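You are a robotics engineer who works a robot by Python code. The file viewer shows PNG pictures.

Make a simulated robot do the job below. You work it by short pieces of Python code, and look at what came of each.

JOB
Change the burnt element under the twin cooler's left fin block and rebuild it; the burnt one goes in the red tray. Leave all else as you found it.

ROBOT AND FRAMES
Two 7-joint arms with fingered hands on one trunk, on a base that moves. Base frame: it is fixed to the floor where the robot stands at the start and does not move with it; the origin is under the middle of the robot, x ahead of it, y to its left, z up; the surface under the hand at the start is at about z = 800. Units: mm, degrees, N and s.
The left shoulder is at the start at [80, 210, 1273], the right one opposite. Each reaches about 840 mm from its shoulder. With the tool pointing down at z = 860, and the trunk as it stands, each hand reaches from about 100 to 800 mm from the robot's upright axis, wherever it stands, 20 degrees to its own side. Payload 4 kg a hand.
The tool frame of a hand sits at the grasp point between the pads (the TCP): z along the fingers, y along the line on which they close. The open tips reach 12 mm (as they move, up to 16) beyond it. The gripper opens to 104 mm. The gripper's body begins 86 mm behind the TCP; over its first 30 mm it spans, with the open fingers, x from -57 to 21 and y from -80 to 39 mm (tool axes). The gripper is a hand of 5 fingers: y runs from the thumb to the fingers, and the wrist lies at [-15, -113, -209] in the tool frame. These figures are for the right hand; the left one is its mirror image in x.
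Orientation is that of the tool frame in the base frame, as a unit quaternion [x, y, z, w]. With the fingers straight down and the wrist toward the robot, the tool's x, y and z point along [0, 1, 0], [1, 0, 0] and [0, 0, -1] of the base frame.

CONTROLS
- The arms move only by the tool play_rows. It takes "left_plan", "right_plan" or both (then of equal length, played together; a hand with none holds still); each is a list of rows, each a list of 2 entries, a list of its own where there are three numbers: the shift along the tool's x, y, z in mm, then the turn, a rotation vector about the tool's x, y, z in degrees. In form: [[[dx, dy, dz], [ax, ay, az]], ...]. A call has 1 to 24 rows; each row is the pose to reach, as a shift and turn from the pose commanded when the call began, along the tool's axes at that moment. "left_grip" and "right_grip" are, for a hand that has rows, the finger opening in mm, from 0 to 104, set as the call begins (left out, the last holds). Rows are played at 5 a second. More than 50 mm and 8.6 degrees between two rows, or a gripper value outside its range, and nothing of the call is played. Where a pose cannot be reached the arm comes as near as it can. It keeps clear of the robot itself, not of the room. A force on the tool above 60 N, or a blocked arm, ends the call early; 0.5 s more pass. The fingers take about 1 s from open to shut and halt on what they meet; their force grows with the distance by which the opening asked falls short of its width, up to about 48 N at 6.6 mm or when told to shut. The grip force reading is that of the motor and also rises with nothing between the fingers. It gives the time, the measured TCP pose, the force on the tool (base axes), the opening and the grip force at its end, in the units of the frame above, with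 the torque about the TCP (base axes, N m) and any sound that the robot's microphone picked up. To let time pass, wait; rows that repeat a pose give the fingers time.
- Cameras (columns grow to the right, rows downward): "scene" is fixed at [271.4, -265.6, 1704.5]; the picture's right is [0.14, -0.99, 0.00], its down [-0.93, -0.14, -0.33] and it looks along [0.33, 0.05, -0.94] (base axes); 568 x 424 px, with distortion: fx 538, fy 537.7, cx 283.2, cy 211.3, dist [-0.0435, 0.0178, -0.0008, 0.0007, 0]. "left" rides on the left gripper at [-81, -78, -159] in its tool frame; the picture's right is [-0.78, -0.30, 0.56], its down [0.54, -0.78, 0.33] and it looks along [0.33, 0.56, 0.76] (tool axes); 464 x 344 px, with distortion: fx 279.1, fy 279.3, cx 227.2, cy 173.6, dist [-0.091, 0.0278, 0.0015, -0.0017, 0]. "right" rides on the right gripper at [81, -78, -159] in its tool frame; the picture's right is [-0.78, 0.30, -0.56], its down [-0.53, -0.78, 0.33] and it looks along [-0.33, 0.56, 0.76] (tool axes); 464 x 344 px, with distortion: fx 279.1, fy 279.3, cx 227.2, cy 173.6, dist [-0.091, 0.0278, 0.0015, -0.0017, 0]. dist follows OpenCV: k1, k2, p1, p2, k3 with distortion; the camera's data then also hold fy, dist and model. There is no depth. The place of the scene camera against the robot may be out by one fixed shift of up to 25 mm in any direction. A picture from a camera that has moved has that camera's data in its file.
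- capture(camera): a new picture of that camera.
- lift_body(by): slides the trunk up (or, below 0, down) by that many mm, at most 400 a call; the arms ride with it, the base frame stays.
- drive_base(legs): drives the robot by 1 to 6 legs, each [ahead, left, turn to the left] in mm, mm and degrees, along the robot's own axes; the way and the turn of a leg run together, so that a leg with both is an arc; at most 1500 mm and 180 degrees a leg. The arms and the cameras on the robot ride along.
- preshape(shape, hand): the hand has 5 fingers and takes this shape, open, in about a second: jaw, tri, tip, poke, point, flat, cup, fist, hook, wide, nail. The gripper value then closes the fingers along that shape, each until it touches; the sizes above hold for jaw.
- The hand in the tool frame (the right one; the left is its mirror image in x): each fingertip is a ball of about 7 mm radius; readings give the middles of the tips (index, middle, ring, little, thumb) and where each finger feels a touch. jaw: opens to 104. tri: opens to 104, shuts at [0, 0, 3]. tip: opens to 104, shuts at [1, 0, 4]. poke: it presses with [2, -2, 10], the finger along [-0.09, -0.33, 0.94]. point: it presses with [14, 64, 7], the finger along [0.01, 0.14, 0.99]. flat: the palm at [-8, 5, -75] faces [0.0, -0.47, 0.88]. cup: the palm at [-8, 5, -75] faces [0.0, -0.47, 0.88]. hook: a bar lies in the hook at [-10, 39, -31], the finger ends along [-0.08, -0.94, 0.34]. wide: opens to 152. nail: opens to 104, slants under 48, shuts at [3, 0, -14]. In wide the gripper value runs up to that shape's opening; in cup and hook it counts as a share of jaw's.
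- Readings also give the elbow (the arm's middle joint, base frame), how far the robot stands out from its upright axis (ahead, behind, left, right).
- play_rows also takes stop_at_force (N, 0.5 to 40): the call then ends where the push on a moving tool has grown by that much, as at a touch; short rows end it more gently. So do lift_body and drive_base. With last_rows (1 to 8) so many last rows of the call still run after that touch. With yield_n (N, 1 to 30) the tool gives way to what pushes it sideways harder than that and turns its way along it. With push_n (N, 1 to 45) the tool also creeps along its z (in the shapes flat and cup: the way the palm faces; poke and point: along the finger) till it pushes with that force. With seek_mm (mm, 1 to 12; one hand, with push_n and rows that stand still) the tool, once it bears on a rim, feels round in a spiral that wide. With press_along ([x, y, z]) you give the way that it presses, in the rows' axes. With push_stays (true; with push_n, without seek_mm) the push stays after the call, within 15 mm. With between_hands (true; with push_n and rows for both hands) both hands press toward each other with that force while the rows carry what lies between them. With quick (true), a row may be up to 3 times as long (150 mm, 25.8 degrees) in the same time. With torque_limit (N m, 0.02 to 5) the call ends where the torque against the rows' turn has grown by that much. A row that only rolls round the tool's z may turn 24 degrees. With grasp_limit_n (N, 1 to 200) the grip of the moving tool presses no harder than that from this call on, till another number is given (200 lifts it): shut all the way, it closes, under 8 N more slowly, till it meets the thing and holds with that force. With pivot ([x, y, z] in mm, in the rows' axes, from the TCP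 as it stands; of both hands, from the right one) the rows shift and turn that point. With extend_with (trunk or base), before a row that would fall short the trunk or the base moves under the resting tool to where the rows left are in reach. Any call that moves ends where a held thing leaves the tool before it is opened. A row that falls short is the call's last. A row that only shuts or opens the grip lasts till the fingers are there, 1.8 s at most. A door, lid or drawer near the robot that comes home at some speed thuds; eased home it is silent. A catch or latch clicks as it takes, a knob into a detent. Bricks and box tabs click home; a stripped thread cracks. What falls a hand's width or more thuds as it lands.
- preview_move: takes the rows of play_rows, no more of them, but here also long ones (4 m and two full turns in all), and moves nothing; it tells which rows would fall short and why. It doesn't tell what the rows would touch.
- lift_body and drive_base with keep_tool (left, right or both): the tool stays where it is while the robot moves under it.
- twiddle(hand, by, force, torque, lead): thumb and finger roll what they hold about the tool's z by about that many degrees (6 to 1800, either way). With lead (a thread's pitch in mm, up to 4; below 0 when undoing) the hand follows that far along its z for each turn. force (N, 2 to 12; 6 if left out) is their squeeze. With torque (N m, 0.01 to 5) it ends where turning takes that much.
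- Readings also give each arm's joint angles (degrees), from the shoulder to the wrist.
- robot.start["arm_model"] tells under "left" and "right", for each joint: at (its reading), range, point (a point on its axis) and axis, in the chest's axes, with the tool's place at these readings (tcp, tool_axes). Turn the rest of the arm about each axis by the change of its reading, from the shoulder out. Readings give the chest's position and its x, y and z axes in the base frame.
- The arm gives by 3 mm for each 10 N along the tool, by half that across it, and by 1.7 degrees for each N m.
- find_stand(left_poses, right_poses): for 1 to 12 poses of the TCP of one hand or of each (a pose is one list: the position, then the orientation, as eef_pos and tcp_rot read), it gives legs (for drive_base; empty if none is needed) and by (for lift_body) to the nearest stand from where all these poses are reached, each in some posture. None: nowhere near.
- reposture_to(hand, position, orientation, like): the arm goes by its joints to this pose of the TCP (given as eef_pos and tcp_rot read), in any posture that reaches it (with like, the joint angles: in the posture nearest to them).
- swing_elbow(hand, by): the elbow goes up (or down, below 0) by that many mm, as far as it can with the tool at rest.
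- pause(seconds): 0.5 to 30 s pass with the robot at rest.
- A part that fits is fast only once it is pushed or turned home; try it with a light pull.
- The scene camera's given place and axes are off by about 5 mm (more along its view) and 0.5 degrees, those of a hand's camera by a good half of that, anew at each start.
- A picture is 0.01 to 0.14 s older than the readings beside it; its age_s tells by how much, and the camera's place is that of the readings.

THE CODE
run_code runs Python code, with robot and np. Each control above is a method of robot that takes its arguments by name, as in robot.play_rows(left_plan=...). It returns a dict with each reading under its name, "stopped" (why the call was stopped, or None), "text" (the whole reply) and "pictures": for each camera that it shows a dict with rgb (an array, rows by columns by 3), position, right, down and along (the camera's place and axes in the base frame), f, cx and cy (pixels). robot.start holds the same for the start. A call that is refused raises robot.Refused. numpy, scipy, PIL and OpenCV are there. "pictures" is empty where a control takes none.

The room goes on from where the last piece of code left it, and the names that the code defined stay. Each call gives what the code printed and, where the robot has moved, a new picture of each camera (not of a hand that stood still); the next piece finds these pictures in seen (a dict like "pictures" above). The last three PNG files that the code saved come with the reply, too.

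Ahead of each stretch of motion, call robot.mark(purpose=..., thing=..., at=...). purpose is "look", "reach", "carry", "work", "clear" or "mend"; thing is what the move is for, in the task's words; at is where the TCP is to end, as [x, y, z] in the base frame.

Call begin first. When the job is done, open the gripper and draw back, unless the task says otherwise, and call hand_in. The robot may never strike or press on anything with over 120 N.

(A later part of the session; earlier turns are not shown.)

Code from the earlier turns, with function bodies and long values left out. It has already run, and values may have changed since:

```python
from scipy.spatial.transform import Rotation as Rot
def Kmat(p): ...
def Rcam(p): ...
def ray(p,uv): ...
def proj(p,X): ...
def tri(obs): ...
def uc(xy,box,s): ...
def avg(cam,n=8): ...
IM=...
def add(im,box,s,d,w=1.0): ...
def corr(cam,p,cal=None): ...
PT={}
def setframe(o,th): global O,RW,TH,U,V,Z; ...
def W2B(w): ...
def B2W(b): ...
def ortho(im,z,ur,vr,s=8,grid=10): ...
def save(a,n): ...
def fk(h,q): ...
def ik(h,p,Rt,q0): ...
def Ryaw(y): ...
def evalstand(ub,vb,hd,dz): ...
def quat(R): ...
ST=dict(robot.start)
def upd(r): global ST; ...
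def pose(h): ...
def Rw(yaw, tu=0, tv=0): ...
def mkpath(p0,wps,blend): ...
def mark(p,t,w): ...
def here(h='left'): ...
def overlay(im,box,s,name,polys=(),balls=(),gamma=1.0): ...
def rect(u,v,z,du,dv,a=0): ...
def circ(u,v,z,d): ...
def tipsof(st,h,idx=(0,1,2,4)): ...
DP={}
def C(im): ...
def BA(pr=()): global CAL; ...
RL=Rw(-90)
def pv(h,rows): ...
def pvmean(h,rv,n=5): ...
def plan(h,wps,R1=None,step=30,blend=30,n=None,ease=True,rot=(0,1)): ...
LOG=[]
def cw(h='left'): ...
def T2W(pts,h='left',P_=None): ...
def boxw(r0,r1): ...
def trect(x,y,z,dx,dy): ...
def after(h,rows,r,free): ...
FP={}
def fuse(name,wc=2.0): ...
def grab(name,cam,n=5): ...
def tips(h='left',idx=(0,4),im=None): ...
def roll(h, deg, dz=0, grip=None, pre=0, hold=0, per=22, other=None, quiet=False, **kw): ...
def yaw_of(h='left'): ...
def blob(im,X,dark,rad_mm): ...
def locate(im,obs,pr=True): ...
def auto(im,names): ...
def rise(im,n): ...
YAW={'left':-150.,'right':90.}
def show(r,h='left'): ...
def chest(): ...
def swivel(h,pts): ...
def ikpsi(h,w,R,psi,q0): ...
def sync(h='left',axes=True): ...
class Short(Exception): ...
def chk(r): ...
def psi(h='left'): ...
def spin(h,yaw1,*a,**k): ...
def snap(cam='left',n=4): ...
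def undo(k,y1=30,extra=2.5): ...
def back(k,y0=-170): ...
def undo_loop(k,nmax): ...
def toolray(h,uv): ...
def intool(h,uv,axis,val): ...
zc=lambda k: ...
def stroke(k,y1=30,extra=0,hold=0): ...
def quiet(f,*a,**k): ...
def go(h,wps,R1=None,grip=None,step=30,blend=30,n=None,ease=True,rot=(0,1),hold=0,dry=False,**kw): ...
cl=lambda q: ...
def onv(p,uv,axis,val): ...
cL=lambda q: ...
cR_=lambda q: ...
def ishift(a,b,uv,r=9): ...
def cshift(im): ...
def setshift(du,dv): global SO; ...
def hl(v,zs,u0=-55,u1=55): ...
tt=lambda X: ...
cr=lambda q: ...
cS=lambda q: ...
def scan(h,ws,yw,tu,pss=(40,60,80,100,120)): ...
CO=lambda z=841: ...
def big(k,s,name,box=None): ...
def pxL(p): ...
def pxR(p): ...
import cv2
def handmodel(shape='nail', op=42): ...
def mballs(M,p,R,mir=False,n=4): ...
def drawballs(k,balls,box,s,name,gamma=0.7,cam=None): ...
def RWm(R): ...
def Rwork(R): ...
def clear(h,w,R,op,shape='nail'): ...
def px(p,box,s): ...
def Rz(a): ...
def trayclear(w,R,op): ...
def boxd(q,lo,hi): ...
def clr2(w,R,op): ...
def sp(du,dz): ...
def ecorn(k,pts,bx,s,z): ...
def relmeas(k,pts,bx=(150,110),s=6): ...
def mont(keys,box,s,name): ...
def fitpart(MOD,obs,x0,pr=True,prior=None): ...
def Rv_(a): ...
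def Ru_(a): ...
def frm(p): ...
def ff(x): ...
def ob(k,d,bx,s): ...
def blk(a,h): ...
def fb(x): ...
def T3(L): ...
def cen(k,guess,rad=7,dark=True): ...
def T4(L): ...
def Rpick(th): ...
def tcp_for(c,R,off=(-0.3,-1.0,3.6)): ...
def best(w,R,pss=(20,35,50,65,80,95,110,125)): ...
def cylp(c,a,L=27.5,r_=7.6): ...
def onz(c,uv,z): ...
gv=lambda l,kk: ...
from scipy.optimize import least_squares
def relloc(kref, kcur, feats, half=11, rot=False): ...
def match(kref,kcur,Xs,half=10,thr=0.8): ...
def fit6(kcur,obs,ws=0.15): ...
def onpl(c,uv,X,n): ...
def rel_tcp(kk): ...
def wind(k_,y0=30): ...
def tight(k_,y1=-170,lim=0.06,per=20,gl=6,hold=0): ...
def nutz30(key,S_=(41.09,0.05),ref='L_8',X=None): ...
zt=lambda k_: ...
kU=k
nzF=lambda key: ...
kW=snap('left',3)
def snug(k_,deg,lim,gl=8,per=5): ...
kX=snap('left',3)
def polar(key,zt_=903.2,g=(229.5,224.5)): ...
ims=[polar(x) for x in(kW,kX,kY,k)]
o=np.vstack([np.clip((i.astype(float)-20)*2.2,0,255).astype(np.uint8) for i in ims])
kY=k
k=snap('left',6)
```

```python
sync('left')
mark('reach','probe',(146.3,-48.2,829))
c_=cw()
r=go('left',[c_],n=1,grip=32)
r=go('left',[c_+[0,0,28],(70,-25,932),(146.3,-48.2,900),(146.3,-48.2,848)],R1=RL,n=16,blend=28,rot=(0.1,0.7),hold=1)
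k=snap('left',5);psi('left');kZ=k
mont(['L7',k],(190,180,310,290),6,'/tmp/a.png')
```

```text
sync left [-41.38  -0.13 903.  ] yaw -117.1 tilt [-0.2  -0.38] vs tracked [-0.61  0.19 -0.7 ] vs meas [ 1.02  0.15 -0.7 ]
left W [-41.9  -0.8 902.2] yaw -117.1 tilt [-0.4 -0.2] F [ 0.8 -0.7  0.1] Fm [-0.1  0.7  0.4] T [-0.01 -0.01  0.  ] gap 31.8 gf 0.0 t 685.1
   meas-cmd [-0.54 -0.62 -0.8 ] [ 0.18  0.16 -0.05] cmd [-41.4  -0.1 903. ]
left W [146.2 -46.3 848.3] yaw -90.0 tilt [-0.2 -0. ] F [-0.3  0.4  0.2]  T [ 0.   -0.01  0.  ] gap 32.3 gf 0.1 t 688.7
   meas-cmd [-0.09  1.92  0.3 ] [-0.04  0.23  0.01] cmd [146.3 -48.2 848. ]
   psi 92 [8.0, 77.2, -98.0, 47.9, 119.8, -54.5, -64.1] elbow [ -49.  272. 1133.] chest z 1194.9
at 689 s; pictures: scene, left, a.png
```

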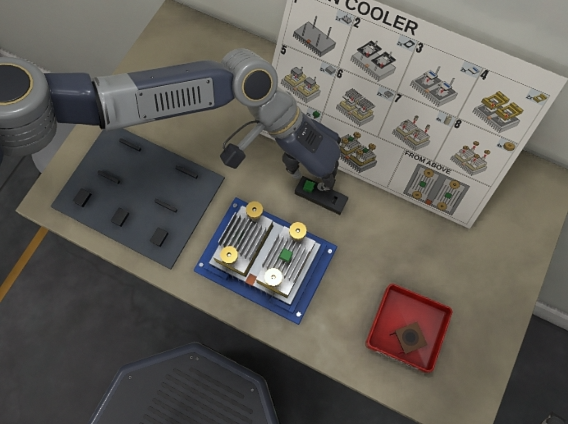

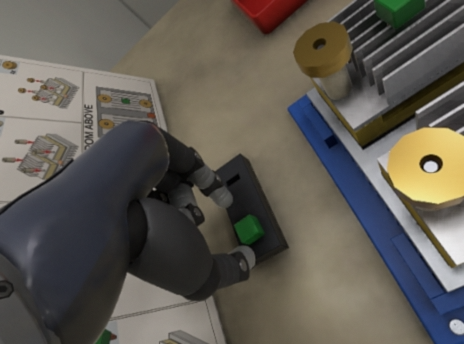

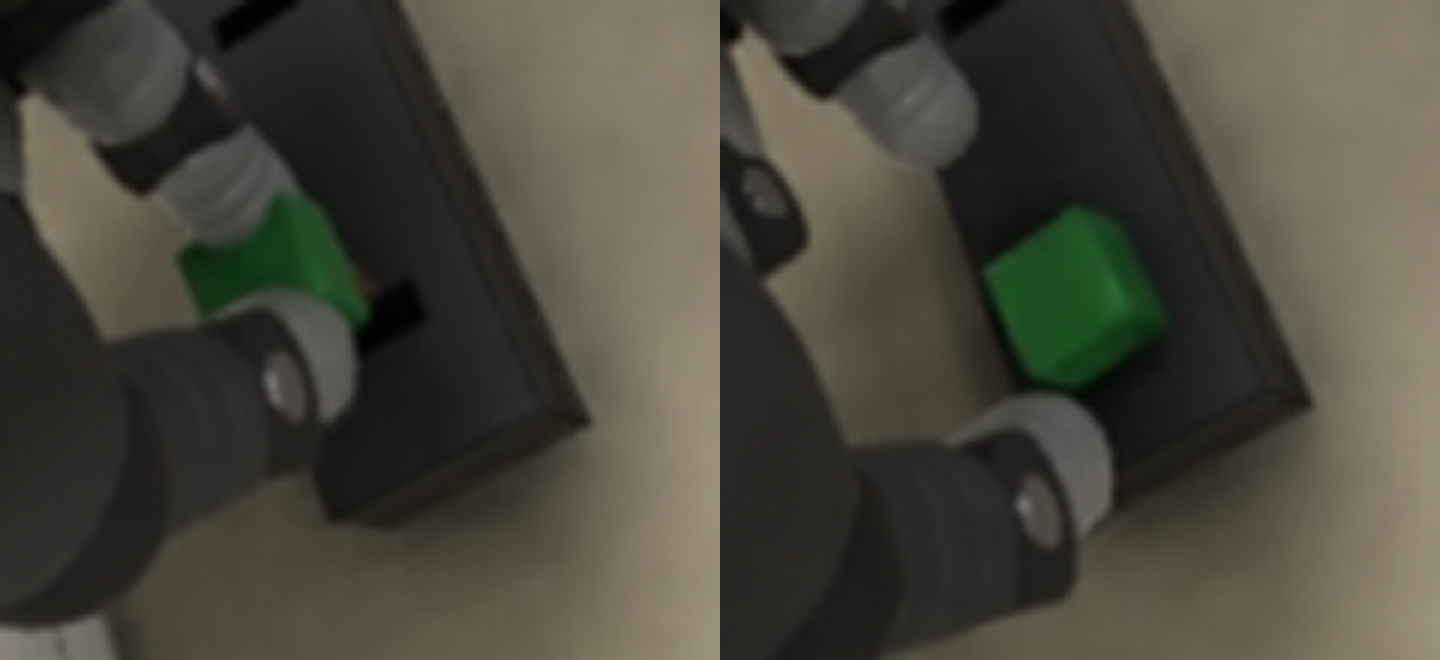

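```python
ks=snap('scene',6)
big(kZ,16,'/tmp/a.png',(225,205,275,255));big(ks,24,'/tmp/b.png',(295,172,325,202));big(kU,16,'/tmp/c.png',(315,50,360,95))
print(B2W(FP[kZ][0]))
```

```text
[146.5257216  -47.27555249 848.06631744]
at 689 s; pictures: a.png, b.png, c.png
```

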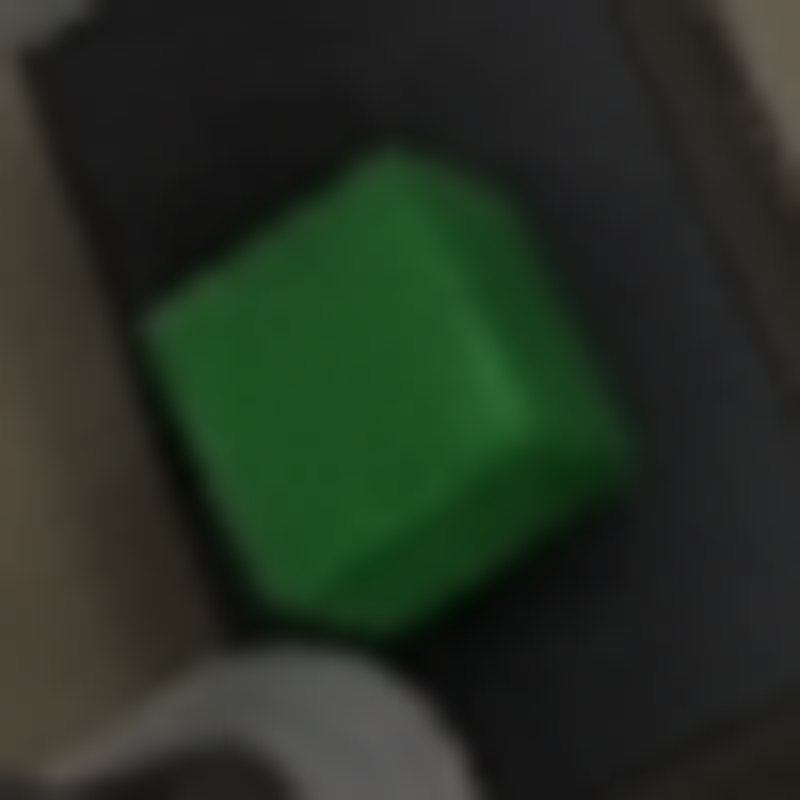

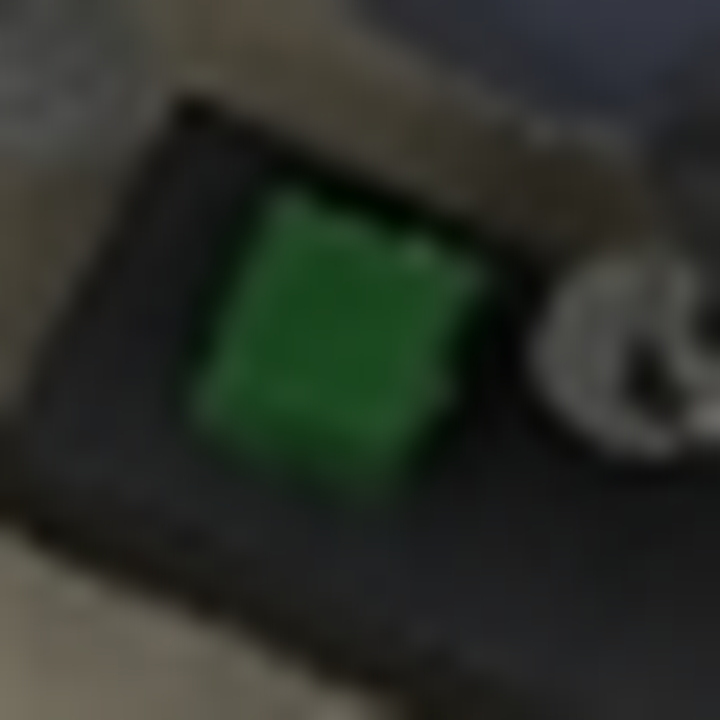

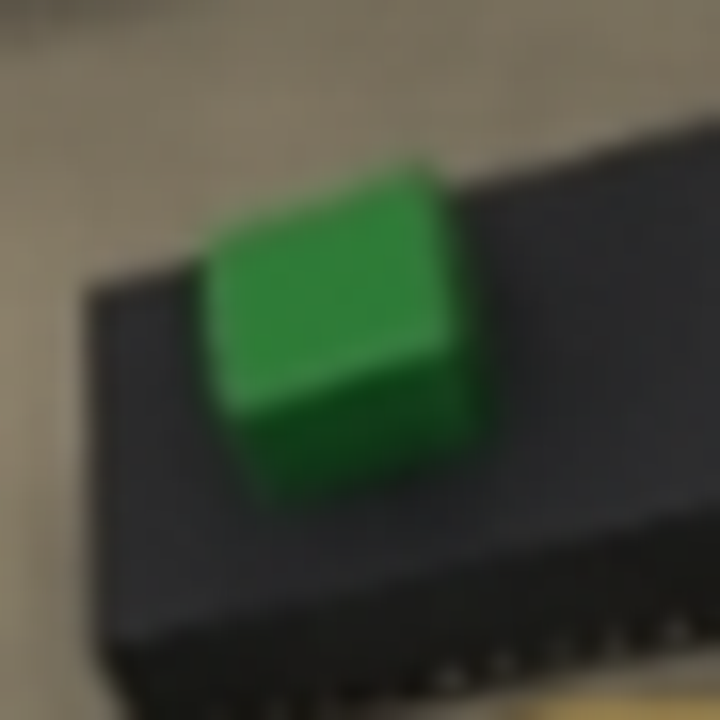

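```python
cz={'BR':(133,325),'FR':(395,137),'FL':(540,432),'BL':(272,612)}
cu={'BL':(197,240),'BR':(428,152),'FR':(462,340),'FL':(222,424)}
cs={'BL':(275,178),'BR':(492,262),'FR':(415,462),'FL':(190,385)}
Pq={}
for n in cz:
    X,e=T3([(kZ,cz[n],(225,205),16),(kU,cu[n],(315,50),16),(ks,cs[n],(295,172),24)]);Pq[n]=X;print(n,X,e)
cq=np.mean(list(Pq.values()),0);print('centre',cq)
d=(Pq['BL']-Pq['FL']+Pq['BR']-Pq['FR'])/2;e=(Pq['BL']-Pq['BR']+Pq['FL']-Pq['FR'])/2;print(np.degrees(np.arctan2(d[1],d[0])),np.degrees(np.arctan2(-e[0],e[1])),np.linalg.norm(d),np.linalg.norm(e))
for z in(826,827,828):
    Q={n:B2W(onz(C(kZ),px(cz[n],(225,205),16),z)) for n in cz};c_=np.mean(list(Q.values()),0)
    d=(Q['BL']-Q['FL']+Q['BR']-Q['FR'])/2;e=(Q['BL']-Q['BR']+Q['FL']-Q['FR'])/2
    print(z,(c_-B2W(FP[kZ][0])).round(2),np.degrees(np.arctan2(d[1],d[0])).round(1),np.degrees(np.arctan2(-e[0],e[1])).round(1),np.linalg.norm(d).round(1),np.linalg.norm(e).round(1))
```

```text
BR [154.  -54.9 829.2] [[-0.0, 0.1], [0.8, -0.4], [-0.5, -0.0]]
FR [138.  -56.6 828.6] [[0.2, -0.1], [0.8, -0.2], [-0.4, -0.2]]
FL [136.2 -40.3 828.7] [[0.9, -0.2], [0.2, -0.3], [0.0, -0.2]]
BL [152.3 -38.8 829.1] [[-0.0, 0.6], [0.2, -0.6], [-0.2, 0.4]]
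centre [145.125 -47.65  828.9  ]
5.692920164737153 6.165450838813971 16.137301509236305 16.29424745117123
826 [  0.08  -1.83 -22.07] 4.4 5.5 16.0 16.3
827 [ -0.37  -1.38 -21.07] 4.4 5.5 16.0 16.2
828 [ -0.82  -0.94 -20.07] 4.4 5.5 15.9 16.1
at 689 s; pictures: none, as the robot has not moved
```

```python
w=np.array([145.7,-49.5,829.2]);mark('reach','probe',w)
r=go('left',[w],R1=Rw(-84.8),n=5,grip=27,stop_at_force=4)
if r['stopped'] is not None: sync('left')
kA1=snap('left',3)
r=go('left',[cw()],n=1,grip=2,hold=3,grasp_limit_n=6)
k=snap('left',5);kA2=k
print(ST['left_fingertips'])
mont(['L6',kA1,k],(200,195,275,260),6,'/tmp/a.png')
```

```text
left W [145.6 -49.  829.1] yaw -84.9 tilt [-0.4 -0.1] F [ 0.2  0.2 -0.7]  T [-0.01 -0.    0.02] gap 24.5 gf 0.0 t 690.2
   meas-cmd [-0.14  0.47 -0.1 ] [-0.09  0.45 -0.1 ] cmd [145.7 -49.5 829.2]
left W [145.7 -48.9 829.3] yaw -84.9 tilt [-0.3 -0.2] F [ 0.4 -1.  -0.2] Fm [ 0.2  0.2 -0. ] T [ 0.02 -0.02  0.05] gap 10.5 gf 5.7 t 692.1
   | left_touch: [[0.0, 8.3, 3.7], -, -, -, [0.0, -8.3, 3.3]]
   meas-cmd [0.02 0.63 0.1 ] [-0.18  0.31 -0.1 ] cmd [145.7 -49.5 829.2]
[[-1.3, 11.9, 4.1], [9.2, -3.6, -56.1], [25.1, -6.9, -64.4], [36.2, -6.8, -69.1], [0.4, -13.6, 2.0]]
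at 692 s; pictures: scene, left, a.png
```

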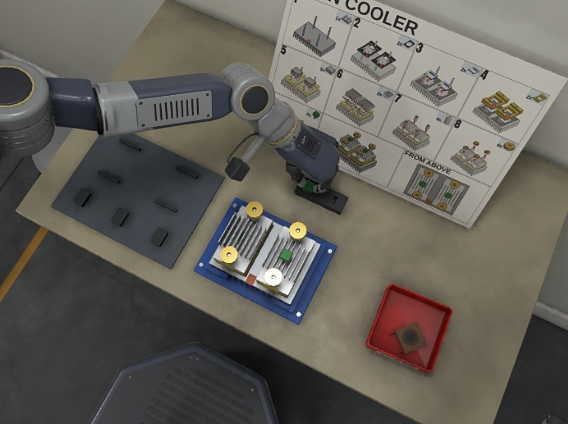

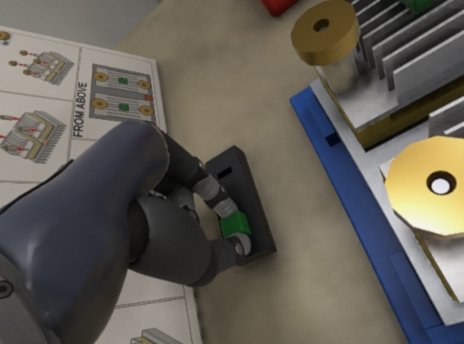

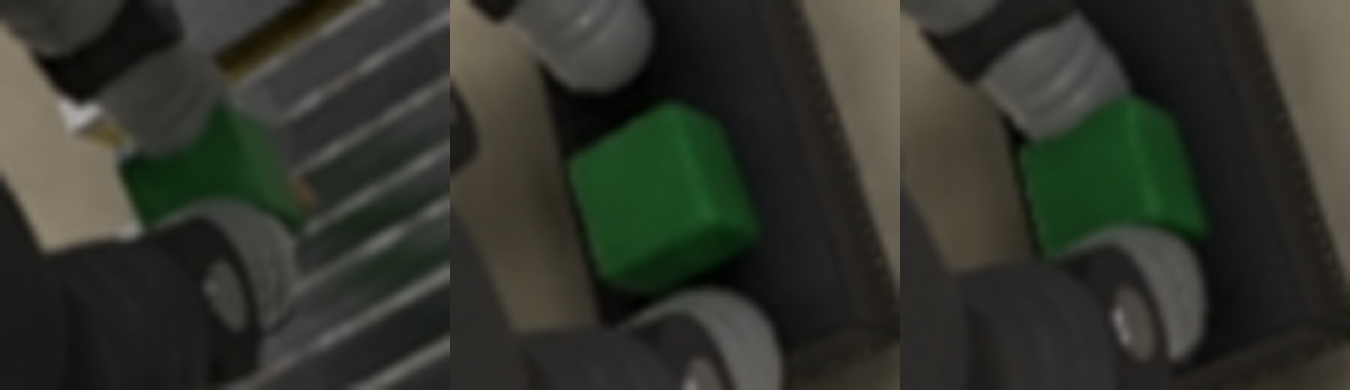

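```python
w=np.array([0.6,-0.2,922.]);mark('carry','probe',(0.6,-0.2,899))
c_=cw()
r=go('left',[c_+[0,0,55],(120,-40,948),(0.6,-0.2,950),w],R1=RL,n=17,blend=25,rot=(0.25,0.8),hold=1)
k=snap('left',6);kA3=k;ks=snap('scene',5)
print(ST['left_fingertips'])
print(auto(k,['scrFL','scrBL','scrFR','scrBR','nutFR','nutBR','orange']))
mont(['L6',k],(200,195,285,265),8,'/tmp/a.png')
big(ks,14,'/tmp/b.png',(210,200,280,270))
```

```text
left W [  0.5   0.2 920.5] yaw -90.1 tilt [-0.1 -0.1] F [-0.3  0.1 -1. ]  T [ 0.02 -0.02  0.03] gap 10.5 gf 5.7 t 696.1
   | left_touch: [[0.5, 7.7, 3.9], -, -, -, [0.3, -7.5, 3.3]]
   meas-cmd [-0.09  0.37 -1.5 ] [-0.13  0.09 -0.11] cmd [  0.6  -0.2 922. ]
[[-1.3, 11.9, 4.1], [9.1, -2.8, -57.8], [24.8, -4.7, -66.3], [36.8, -5.4, -70.0], [0.4, -13.6, 2.0]]
6 features
L_210 located TCP [ -0.17   0.66 922.42] shift [-0.65  0.61  1.16] res [ 0.8  0.1  0.3  0.2 -1.6 -2.8 -0.1  0.1  0.4 -1.1 -1.9  2.5]
[ -0.17198597   0.65722485 922.4180223 ]
at 696 s; pictures: scene, left, a.png, b.png
```

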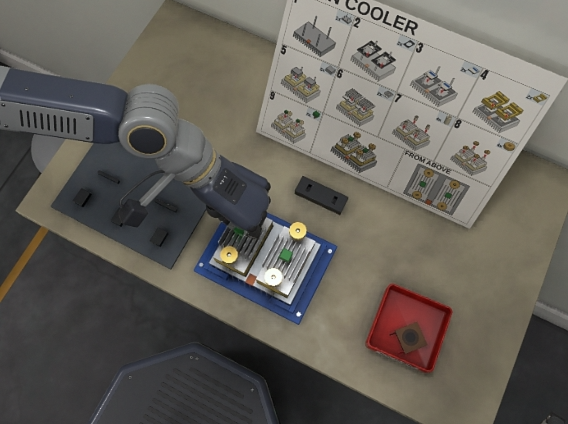

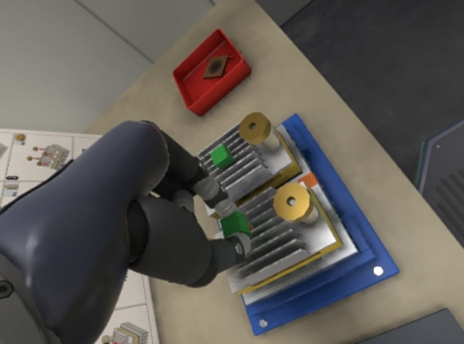

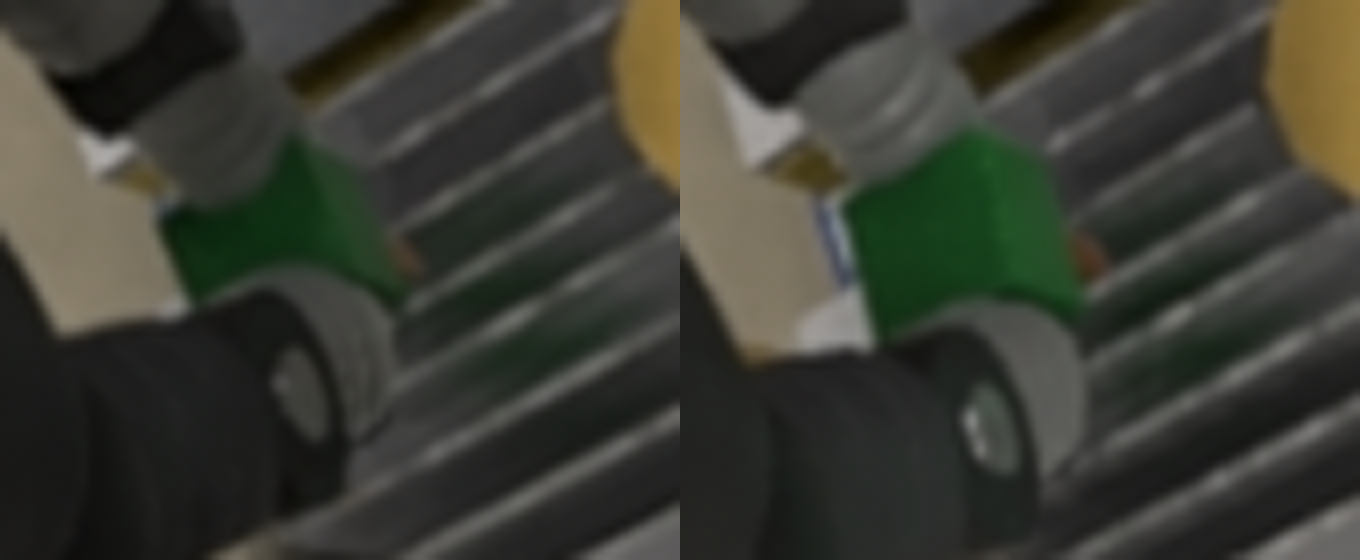

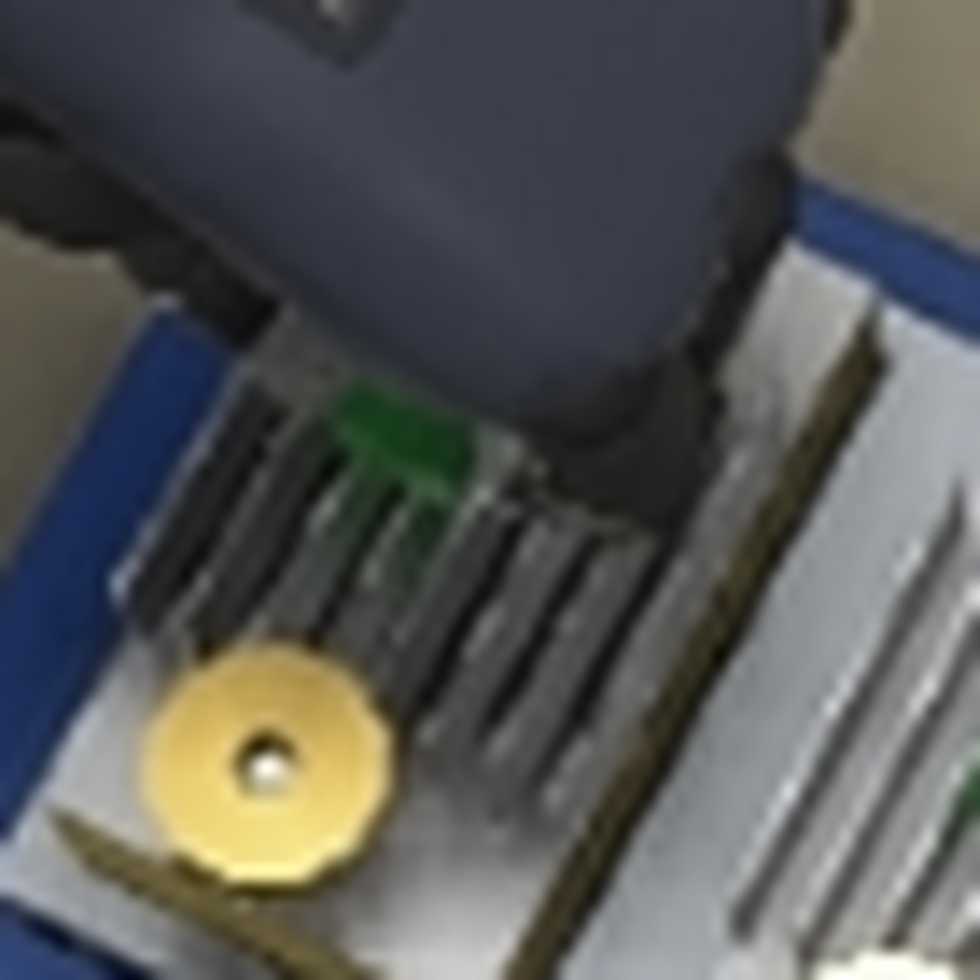

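```python
DP.pop(kA3,None)
big(kA3,20,'/tmp/a.png',(212,203,262,248));big('L6',20,'/tmp/b.png',(212,203,262,248));big('L4',20,'/tmp/c.png',(212,203,262,248))
A=C('L6')
XP=[(onz(A,proj(A,W2B(np.array(w_,float)))[0],w_[2]),Z) for w_ in[(-41,0,903.4),(-41,-76,903.4),(0,-76,898)]]
XP+=[(PT[n],Z) for n in('scrFL','scrBL','orange')]
print({n:B2W(PT[n]).round(1) for n in PT})
overlay('L6',(0,0,464,344),2,'/tmp/d.png')
```

```text
{'blueFL': array([-72.9,  61.2, 799.8]), 'brdBL': array([205.3,  90. , 804.8]), 'brdTR': array([ 360.8, -327.8, 1066.9]), 'eBL': array([-26.4, 163.9, 818.9]), 'eBR': array([-20.4, 124.2, 819. ]), 'eFL': array([-66.4, 158.2, 818.8]), 'eFR': array([-60.3, 118.6, 818.8]), 'elab': array([-34.8, 142.1, 819. ]), 'greenL': array([ -0.3,  -0.2, 897.9]), 'greenR': array([ -0.2, -75.8, 897.8]), 'hole1': array([146.3, -47.8, 815.6]), 'hole2': array([146.5, -98.1, 815.7]), 'matBL': array([ 98.1, 346.4, 803.1]), 'matBR': array([ 99.4,  97.4, 803. ]), 'matFL': array([-91.4, 345.4, 803.1]), 'matFR': array([-89.5,  96.6, 803.2]), 'nutBL': array([ 41.3,   0.2, 903.3]), 'nutBR': array([ 41.5, -75.8, 903.4]), 'nutFL': array([-40.9,  -0.2, 903.3]), 'nutFR': array([-40.5, -76.2, 903.3]), 'orange': array([-47.8, -37. , 834.9]), 'scrBL': array([ 60.1,  54.2, 806.6]), 'scrBR': array([  60.9, -130.2,  806.5]), 'scrFL': array([-60.1,  53.6, 806.4]), 'scrFR': array([ -59.4, -130.4,  806.5]), 'hBL': array([161.5, -28.4, 815.6]), 'hBR': array([ 161.7, -117.1,  815.5]), 'hFL': array([129.9, -28.4, 815.4]), 'nBp': array([-51.9, 300.5, 829.8]), 'p2BL': array([-37.9, 229.6, 811.6]), 'p2BR': array([-37.3, 210.2, 811.6]), 'p2FL': array([-65.2, 229.4, 811.6]), 'p2FR': array([-64.3, 210.3, 811.6])}
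at 696 s; pictures: b.png, c.png, d.png
```

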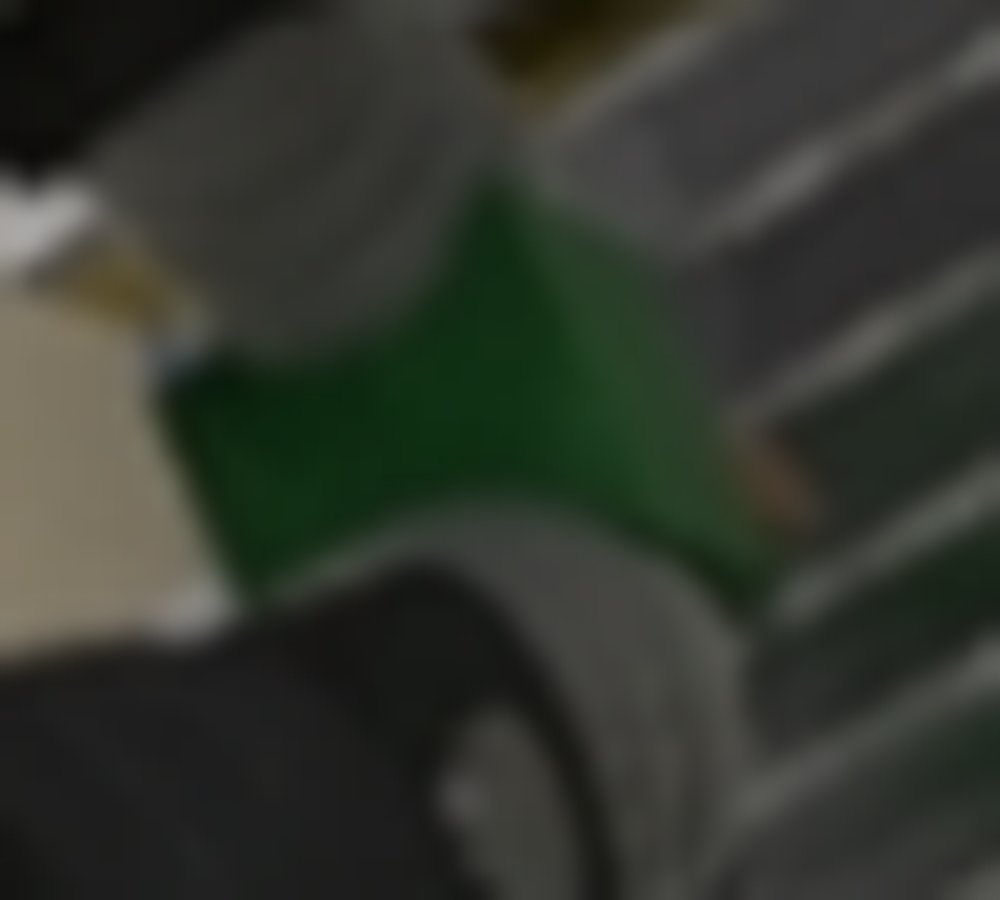

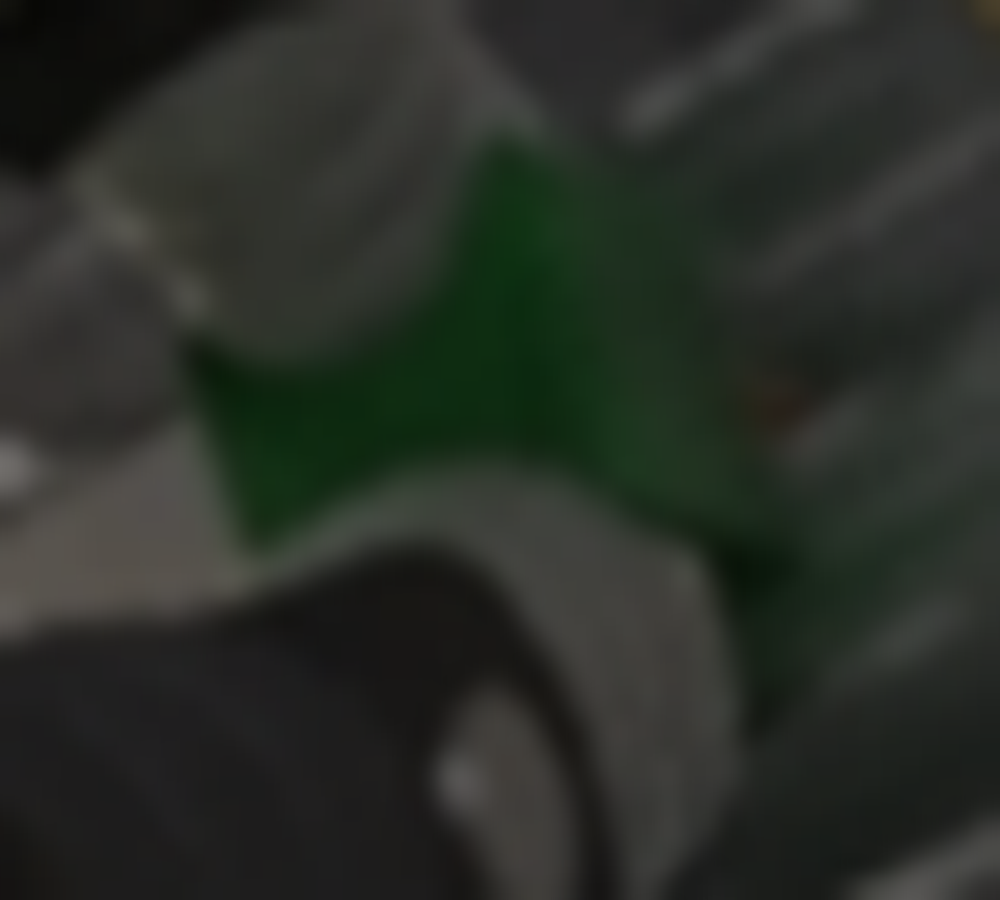

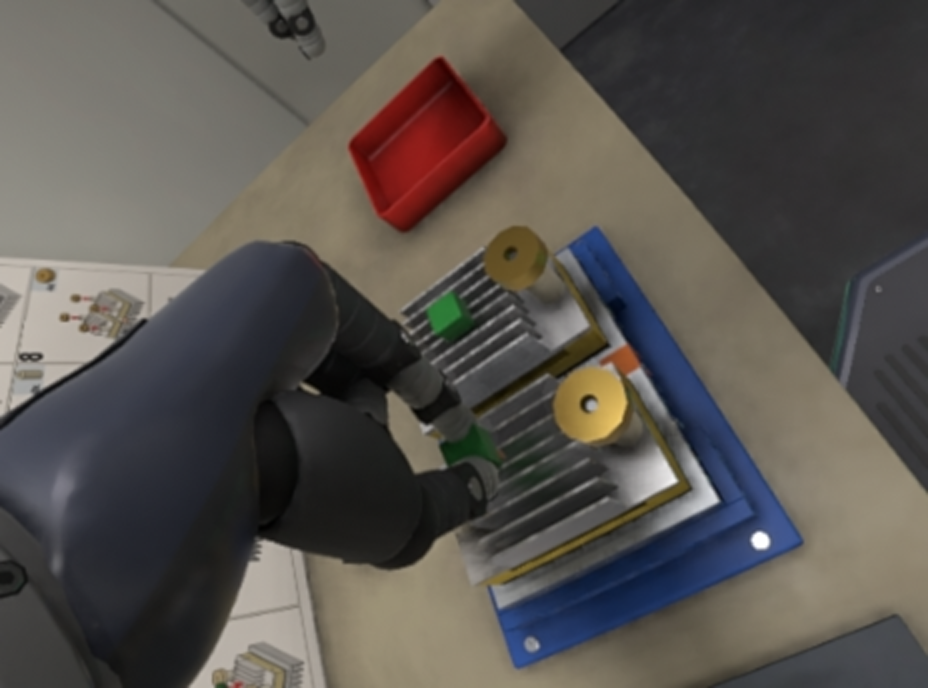

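View /tmp/a.png

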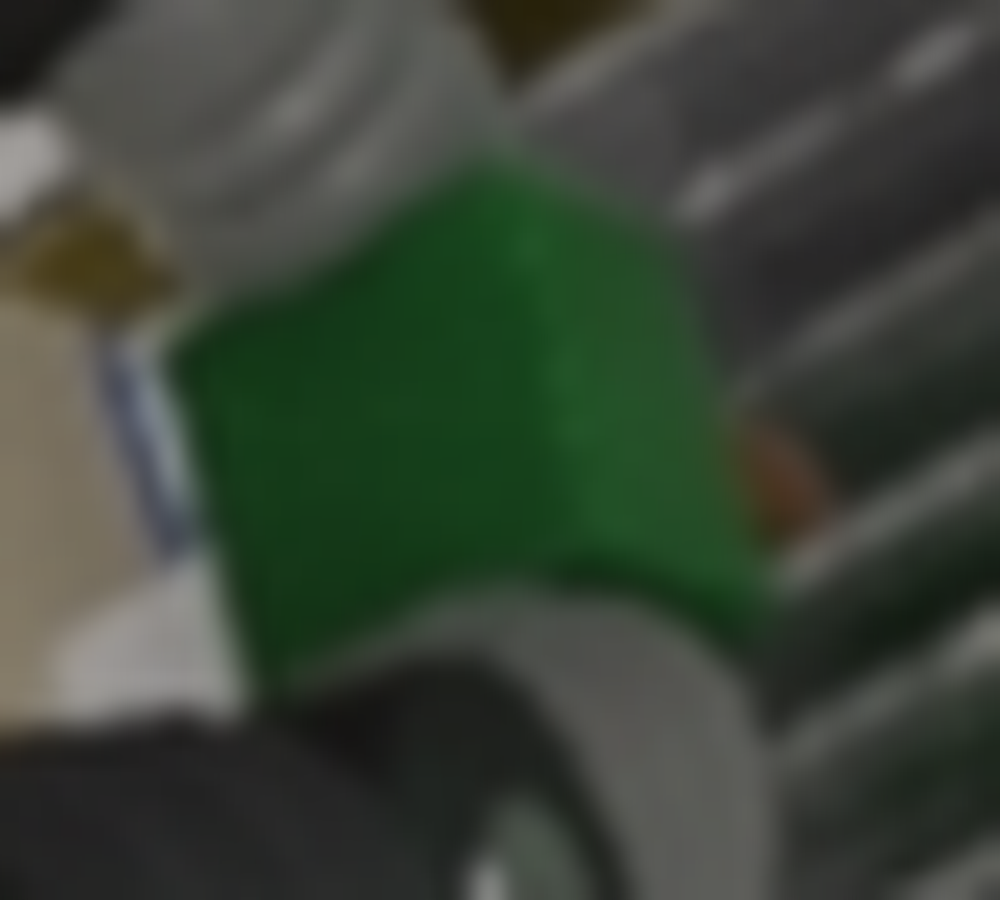

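```python
A=C('L6')
XP=[(onz(A,np.array(uv)/2,z),Z) for uv,z in[((590,404),903.4),((511,253),903.4),((447,312),898),((760,540),807),((531,644),807),((622,358),835),((690,488),860),((800,542),802),((518,665),802),((596,228),802),((895,618),803),((440,60),835),((350,147),835),((720,503),835),((606,345),860)]]
w_,rt,e=fit6(kA3,match('L6',kA3,XP));print(B2W(FP[kA3][0]).round(2),'->',w_.round(2),rt.round(2),np.abs(e).mean().round(2),len(e)//2)
print('L6',B2W(FP['L6'][0]).round(2),DP['L6'].round(2),(RW@Rcam(IM['L6'][1]).T@DP['L6'][:3]).round(2))
wP=w_;rtP=rt
```

```text
[  0.48   0.05 921.25] -> [ -0.2    0.28 922.13] [ 0.09 -0.05  0.06] 0.14 14
L6 [  0.65  -0.45 925.17] [-0.03  0.29  0.16  0.04 -0.01 -0.01] [ 0.23  0.13 -0.2 ]
at 696 s; pictures: none, as the robot has not moved
```

```python
def fitbox(key,pts,edge=None,ymid=0.0):
    tr=toolray('left',None)
    def P(x,q): return x[:3]+Rot.from_rotvec(np.radians(x[3:6])).as_matrix()@np.array(q,float)
    def res(x):
        o=[]
        for q,g in pts: o+=list(proj(tr,P(x,q))[0]-px(g,(212,203),20))
        if edge:
            a,b=proj(tr,np.array([P(x,edge[0]),P(x,edge[1])]));g=px(edge[2],(212,203),20);d=(b-a)/np.linalg.norm(b-a);o.append(d[0]*(g-a)[1]-d[1]*(g-a)[0])
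        o.append((P(x,(0,0,2.5))[1]-ymid)*1.0);o+=[x[3]*0.05,x[4]*0.05]
        return np.array(o)
    s=least_squares(res,np.array([0,0,1.3,0,0,0.]));print('top centre',s.x[:3].round(2),'rot',s.x[3:].round(1),'res',s.fun.round(1),'blade tip',P(s.x,(0,0,26)).round(2));return s.x
xb=fitbox(kA3,[((8,8,0),(162,350)),((-8,8,0),(500,143)),((-8,-8,0),(585,560)),((-8,8,11),(678,240)),((-8,-8,11),(775,640))],((8,8,0),(8,-8,0),(255,695)))
x6=fitbox('L6',[((8,8,0),(148,378)),((-8,8,0),(495,160)),((-8,8,11),(650,250)),((-8,-8,11),(785,590))],((8,8,0),(8,-8,0),(240,595)),-0.3)
x4=fitbox('L4',[((8,8,0),(175,338)),((-8,8,0),(505,122)),((-8,-8,11),(805,555))],((8,8,0),(8,-8,0),(250,550)),-0.2)
```

```text
top centre [1.39 0.7  2.39] rot [ 6.4 -5.   3.8] res [ 0.   0.1 -0.2  0.3  0.4  0.   0.5 -0.2  0.7 -0.3 -1.4  0.4  0.3 -0.3] blade tip [-0.77 -2.28 28.13]
top centre [0.91 0.66 3.12] rot [ 4.4  3.7 -4.4] res [-0.3  0.3  0.1 -0.7 -0.1 -0.4  1.3  0.9 -0.9  0.8  0.2  0.2] blade tip [ 2.51 -1.39 28.99]
top centre [-0.38  0.36  1.44] rot [-1.2 -7.   2.1] res [-0.2 -0.2 -0.4 -0.3  1.4  0.7 -0.7  0.6 -0.1 -0.4] blade tip [-3.58  0.84 27.24]
at 696 s; pictures: none, as the robot has not moved
```

```python
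def boxlines(x,dims):
    a,b,h=dims;Rm=Rot.from_rotvec(np.radians(x[3:6])).as_matrix();P=lambda q:x[:3]+Rm@np.array(q,float)
    return {'back':(P((a,b,0)),P((a,-b,0))),'right':(P((a,b,0)),P((-a,b,0))),'fr':(P((-a,b,0)),P((-a,b,h))),'fbot':(P((-a,b,h)),P((-a,-b,h))),'lbot':(P((-a,-b,h)),P((a,-b,h))),'bl':(P((a,-b,0)),P((a,-b,h))),'ftop':(P((-a,b,0)),P((-a,-b,0))),'fl':(P((-a,-b,0)),P((-a,-b,h)))}
tr=toolray('left',None)
def gmap(key):
    a=C(key)['rgb'].astype(np.float32);return a[...,1]-0.5*(a[...,0]+a[...,2])
def edgepts(key,x,dims,spec):
    G=gmap(key);L=boxlines(x,dims);out=[];cc=proj(tr,x[:3]+np.array([0,0,5.]))[0]
    for n,(t0,t1) in spec.items():
        a,b=proj(tr,np.array(L[n]));d=(b-a)/np.linalg.norm(b-a);nr=np.array([d[1],-d[0]])
        if nr@(a-cc)<0: nr=-nr
        for t in np.linspace(t0,t1,6):
            p=a+(b-a)*t;s=np.arange(-3,3.01,0.1);q=(p+s[:,None]*nr).astype(np.float32)
            v=cv2.remap(G,q[None,:,0],q[None,:,1],cv2.INTER_CUBIC)[0];mid=(v[:8].mean()+v[-8:].mean())/2
            i=np.where((v[:-1]>=mid)&(v[1:]<mid))[0]
            if len(i) and v[:8].mean()-v[-8:].mean()>10: i=i[np.argmin(abs(i-30))];out.append((n,p+nr*(s[i]+0.1*(v[i]-mid)/(v[i]-v[i+1]))))
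    return out
def eres(x,dims,E):
    L=boxlines(x,dims);o=[]
    for n,g in E:
        a,b=proj(tr,np.array(L[n]));d=(b-a)/np.linalg.norm(b-a);o.append(d[0]*(g-a)[1]-d[1]*(g-a)[0])
    return np.array(o)
full={n:(0.15,0.85) for n in('back','right','fbot','lbot')};full.update(fr=(0.25,0.75),bl=(0.25,0.75))
x=np.array([0,0,1.3,0,0,0.]);dims=np.array([8,8,11.])
for it in range(3):
    E=edgepts(kA1,x,dims,full)
    s=least_squares(lambda y:np.r_[eres(np.r_[y[:3],0,0,y[3]],y[4:],E),(y[2]-1.3)*3],np.r_[x[:3],x[5],dims]);x=np.r_[s.x[:3],0,0,s.x[3]];dims=s.x[4:]
print('free in holder',x.round(2),dims.round(2),np.abs(s.fun).mean().round(2))
x0=x.copy()
def fitheld(key,spec,x,zt_=1.3,wt=0.12):
    for it in range(3):
        E=edgepts(key,x,dims,spec)
        s=least_squares(lambda y:np.r_[eres(y,dims,E),(y[2]-zt_)*1.5,y[3:5]*wt],x);x=s.x
    tip=x[:3]+Rot.from_rotvec(np.radians(x[3:])).as_matrix()@np.array([0,0,26.])
    print(key,x.round(2),np.abs(s.fun).mean().round(2),'tip',tip.round(2));return x
held={'back':(0.1,0.7),'fr':(0.25,0.8),'fbot':(0.1,0.9),'right':(0.72,0.92)}
xh=fitheld(kA3,held,x0.copy());xh2=fitheld(kA2,held,x0.copy());x6=fitheld('L6',{'back':(0.1,0.5),'fr':(0.25,0.8),'fbot':(0.1,0.9)},x0.copy());x3=fitheld('L3',{n:full[n] for n in('back','right','fbot','fr')},x0+[1.5,0,1,0,0,0],2.3)
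p,R=FP[kA3]
overlay(kA3,(212,203,262,248),20,'/tmp/a.png',polys=[[B2W(p+R@q) for q in l] for l in boxlines(xh,dims).values()])
```

```text
free in holder [ 0.63 -0.82  1.3   0.    0.    1.09] [ 7.53  7.63 11.57] 0.09
L_210 [0.08 0.19 1.36 0.97 3.63 3.51] 0.12 tip [ 1.74 -0.2  27.31]
L_209 [ 0.42 -0.14  1.25 -1.46 -0.24  5.26] 0.1 tip [ 0.28  0.51 27.24]
L6 [-0.24 -1.22  1.36 -1.01  6.38 -2.37] 0.19 tip [ 2.66 -0.83 27.19]
L3 [ 1.47 -0.01  2.37 -0.01  2.81 -2.5 ] 0.16 tip [ 2.74 -0.03 28.34]
at 696 s; pictures: a.png
```

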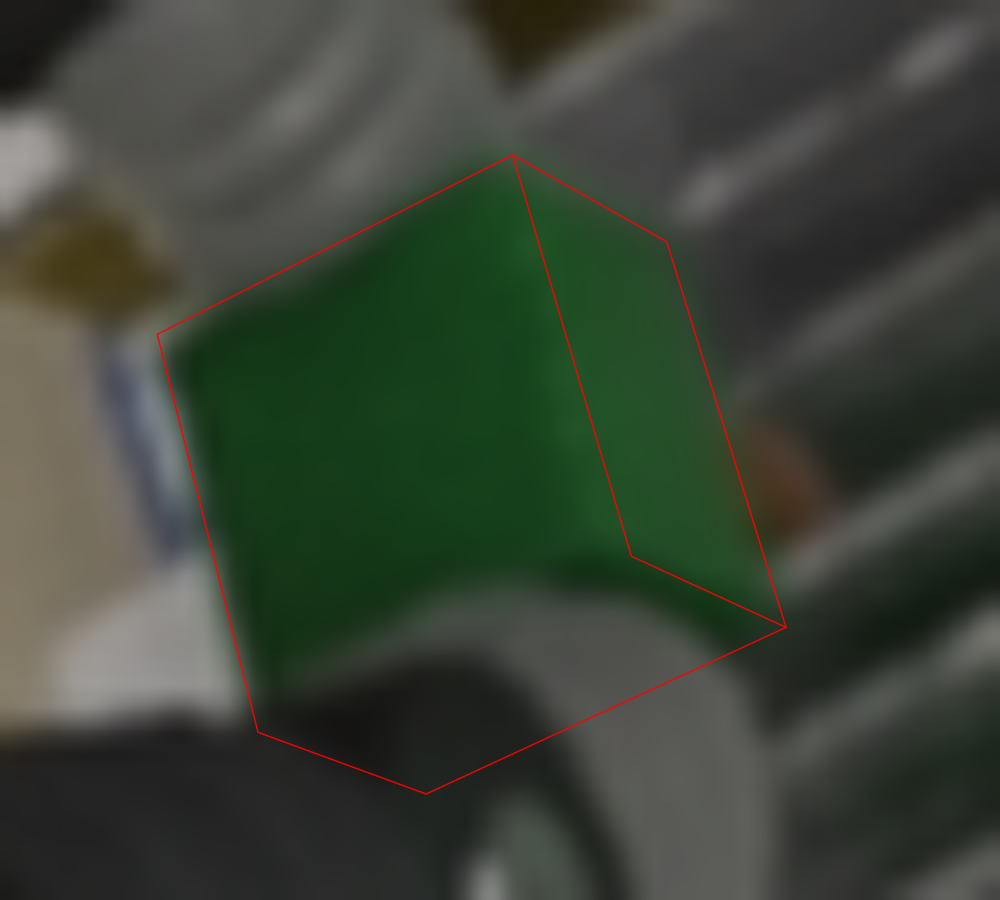

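```python
cA=C(kA3);tcp=B2W(FP[kA3][0]);dz=wP[2]-tcp[2];print(tcp,dz)
for n,gs in {'A':[(700,195),(930,60)],'B':[(760,395),(1000,232)],'C':[(790,575),(1000,440)],'D':[(790,755),(1000,620)]}.items():
    print(n,[(B2W(onz(cA,px(g,(212,203),20),887-dz))-tcp).round(2)[:2].tolist() for g in gs])
for zz in(25,27,29,31):
    print(zz,[(B2W(onz(cA,px(g,(212,203),20),tcp[2]-zz))-tcp).round(2)[:2].tolist() for g in((775,418),(835,510))])
# fin tops from a rectified strip
us=np.arange(-27,-10,0.5);vs=np.arange(-32,32,0.1)
P=np.array([[W2B(np.array([tcp[0]+u,tcp[1]+v,887-dz])) for v in vs] for u in us]);q=proj(cA,P.reshape(-1,3)).reshape(len(us),len(vs),2).astype(np.float32)
s_=cv2.remap(cA['rgb'].astype(np.float32).mean(2),q[...,0],q[...,1],cv2.INTER_CUBIC)
from scipy.signal import find_peaks
pr=s_[14:].mean(0);print(vs[find_peaks(pr,prominence=8)[0]].round(1))
big(kA3,6,'/tmp/a.png',(200,150,360,310))
```

```text
[  0.48158532   0.04893776 921.25372036] 0.8786167556872897
A [[-0.03, -19.01], [-11.47, -18.77]]
B [[0.72, -10.04], [-11.35, -10.76]]
C [[2.32, -2.76], [-8.01, -3.22]]
D [[5.07, 3.72], [-5.19, 3.16]]
25 [[-3.78, -4.27], [-4.69, 0.16]]
27 [[-2.94, -5.17], [-3.86, -0.69]]
29 [[-2.1, -6.08], [-3.03, -1.55]]
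31 [[-1.26, -6.98], [-2.19, -2.4]]
[-26.7 -18.8 -10.8  -2.8   3.7  11.5  19.6  27.7]
at 696 s; pictures: a.png
```

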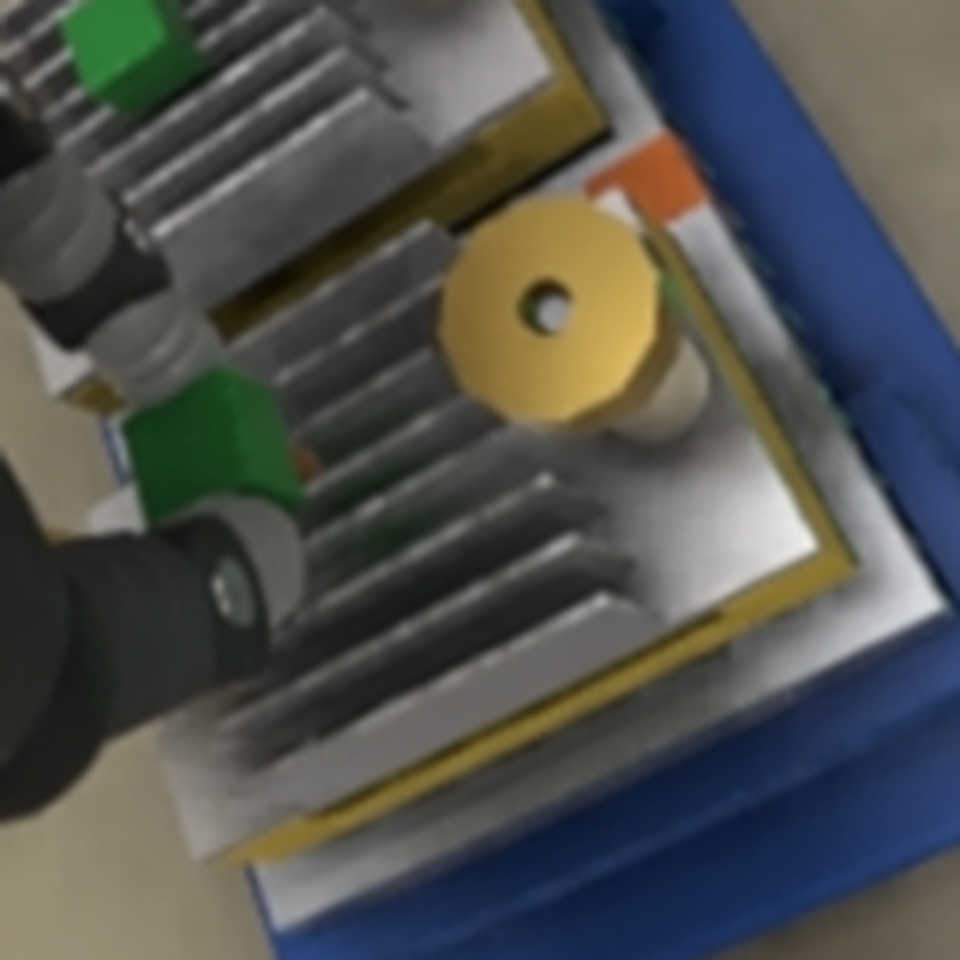

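```python
w=np.array([0.6,-0.4,913.0])
r=go('left',[w],R1=Rw(-85.3),n=4,stop_at_force=2.5)
k=snap('left',8);kA4=k
mont(['L5',k],(212,195,282,255),10,'/tmp/a.png')
def fins(key,z=887,tcp=None):
    c=C(key);tcp=B2W(FP[key][0]) if tcp is None else tcp
    us=np.arange(-20,-10,0.5);vs=np.arange(-32,32,0.1)
    P=np.array([[W2B(np.array([tcp[0]+u,tcp[1]+v,z])) for v in vs] for u in us]);q=proj(c,P.reshape(-1,3)).reshape(len(us),len(vs),2).astype(np.float32)
    pr=cv2.remap(c['rgb'].astype(np.float32).mean(2),q[...,0],q[...,1],cv2.INTER_CUBIC).mean(0);return vs[find_peaks(pr,prominence=6)[0]].round(1)
for key in('L3','L4','L5','L6',kA3,kA4): print(key,B2W(FP[key][0]).round(2),fins(key))
xh=fitheld(kA4,held,x0.copy())
w_,rt,e=fit6(k,match('L6',k,XP));print(B2W(FP[k][0]).round(2),'->',w_.round(2),rt.round(2),np.abs(e).mean().round(2),len(e)//2)
for key in('L4','L5'):
    w2_,rt,e=fit6(key,match('L6',key,XP));print(key,w2_.round(2))
```

```text
left W [  0.1  -0.7 912.5] yaw -85.1 tilt [-0.4  0. ] F [-0.4 -0.1 -0.9]  T [ 0.02  0.01 -0.01] gap 10.5 gf 6.0 t 697.4
   | left_touch: [[0.1, 7.2, 4.0], -, -, -, [0.1, -7.6, 3.3]]
   meas-cmd [-0.53 -0.32 -0.5 ] [0.04 0.36 0.17] cmd [  0.6  -0.4 913. ]
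L3 [ -1.07  -0.2  900.24] [-26.6 -18.9 -10.9  -3.    5.   11.4  19.3]
L4 [  0.65   0.12 899.16] [-26.8 -19.1 -11.   -3.    4.6  11.3  19.3]
L5 [  0.55   0.09 902.19] [-26.7 -18.9 -10.9  -2.9   4.3  11.4  19.4  27.4]
L6 [  0.65  -0.45 925.17] [-26.2 -18.4 -10.3  -2.4   4.1  12.   19.9  28.1]
L_210 [  0.48   0.05 921.25] [-26.2 -18.4 -10.3  -2.4   4.   11.8  19.8  28. ]
L_212 [  0.29  -0.66 912.64] [-24.9 -17.   -9.   -1.1   5.5  13.2  21.2  29.2]
L_212 [0.11 0.13 1.36 0.33 3.57 4.17] 0.12 tip [ 1.74  0.04 27.31]
[  0.29  -0.66 912.64] -> [  0.39  -0.93 913.35] [ 0.08  0.1  -0.01] 0.2 14
L4 [  0.42   0.15 899.62]
L5 [  0.31   0.43 903.13]
at 697 s; pictures: scene, left, a.png
```

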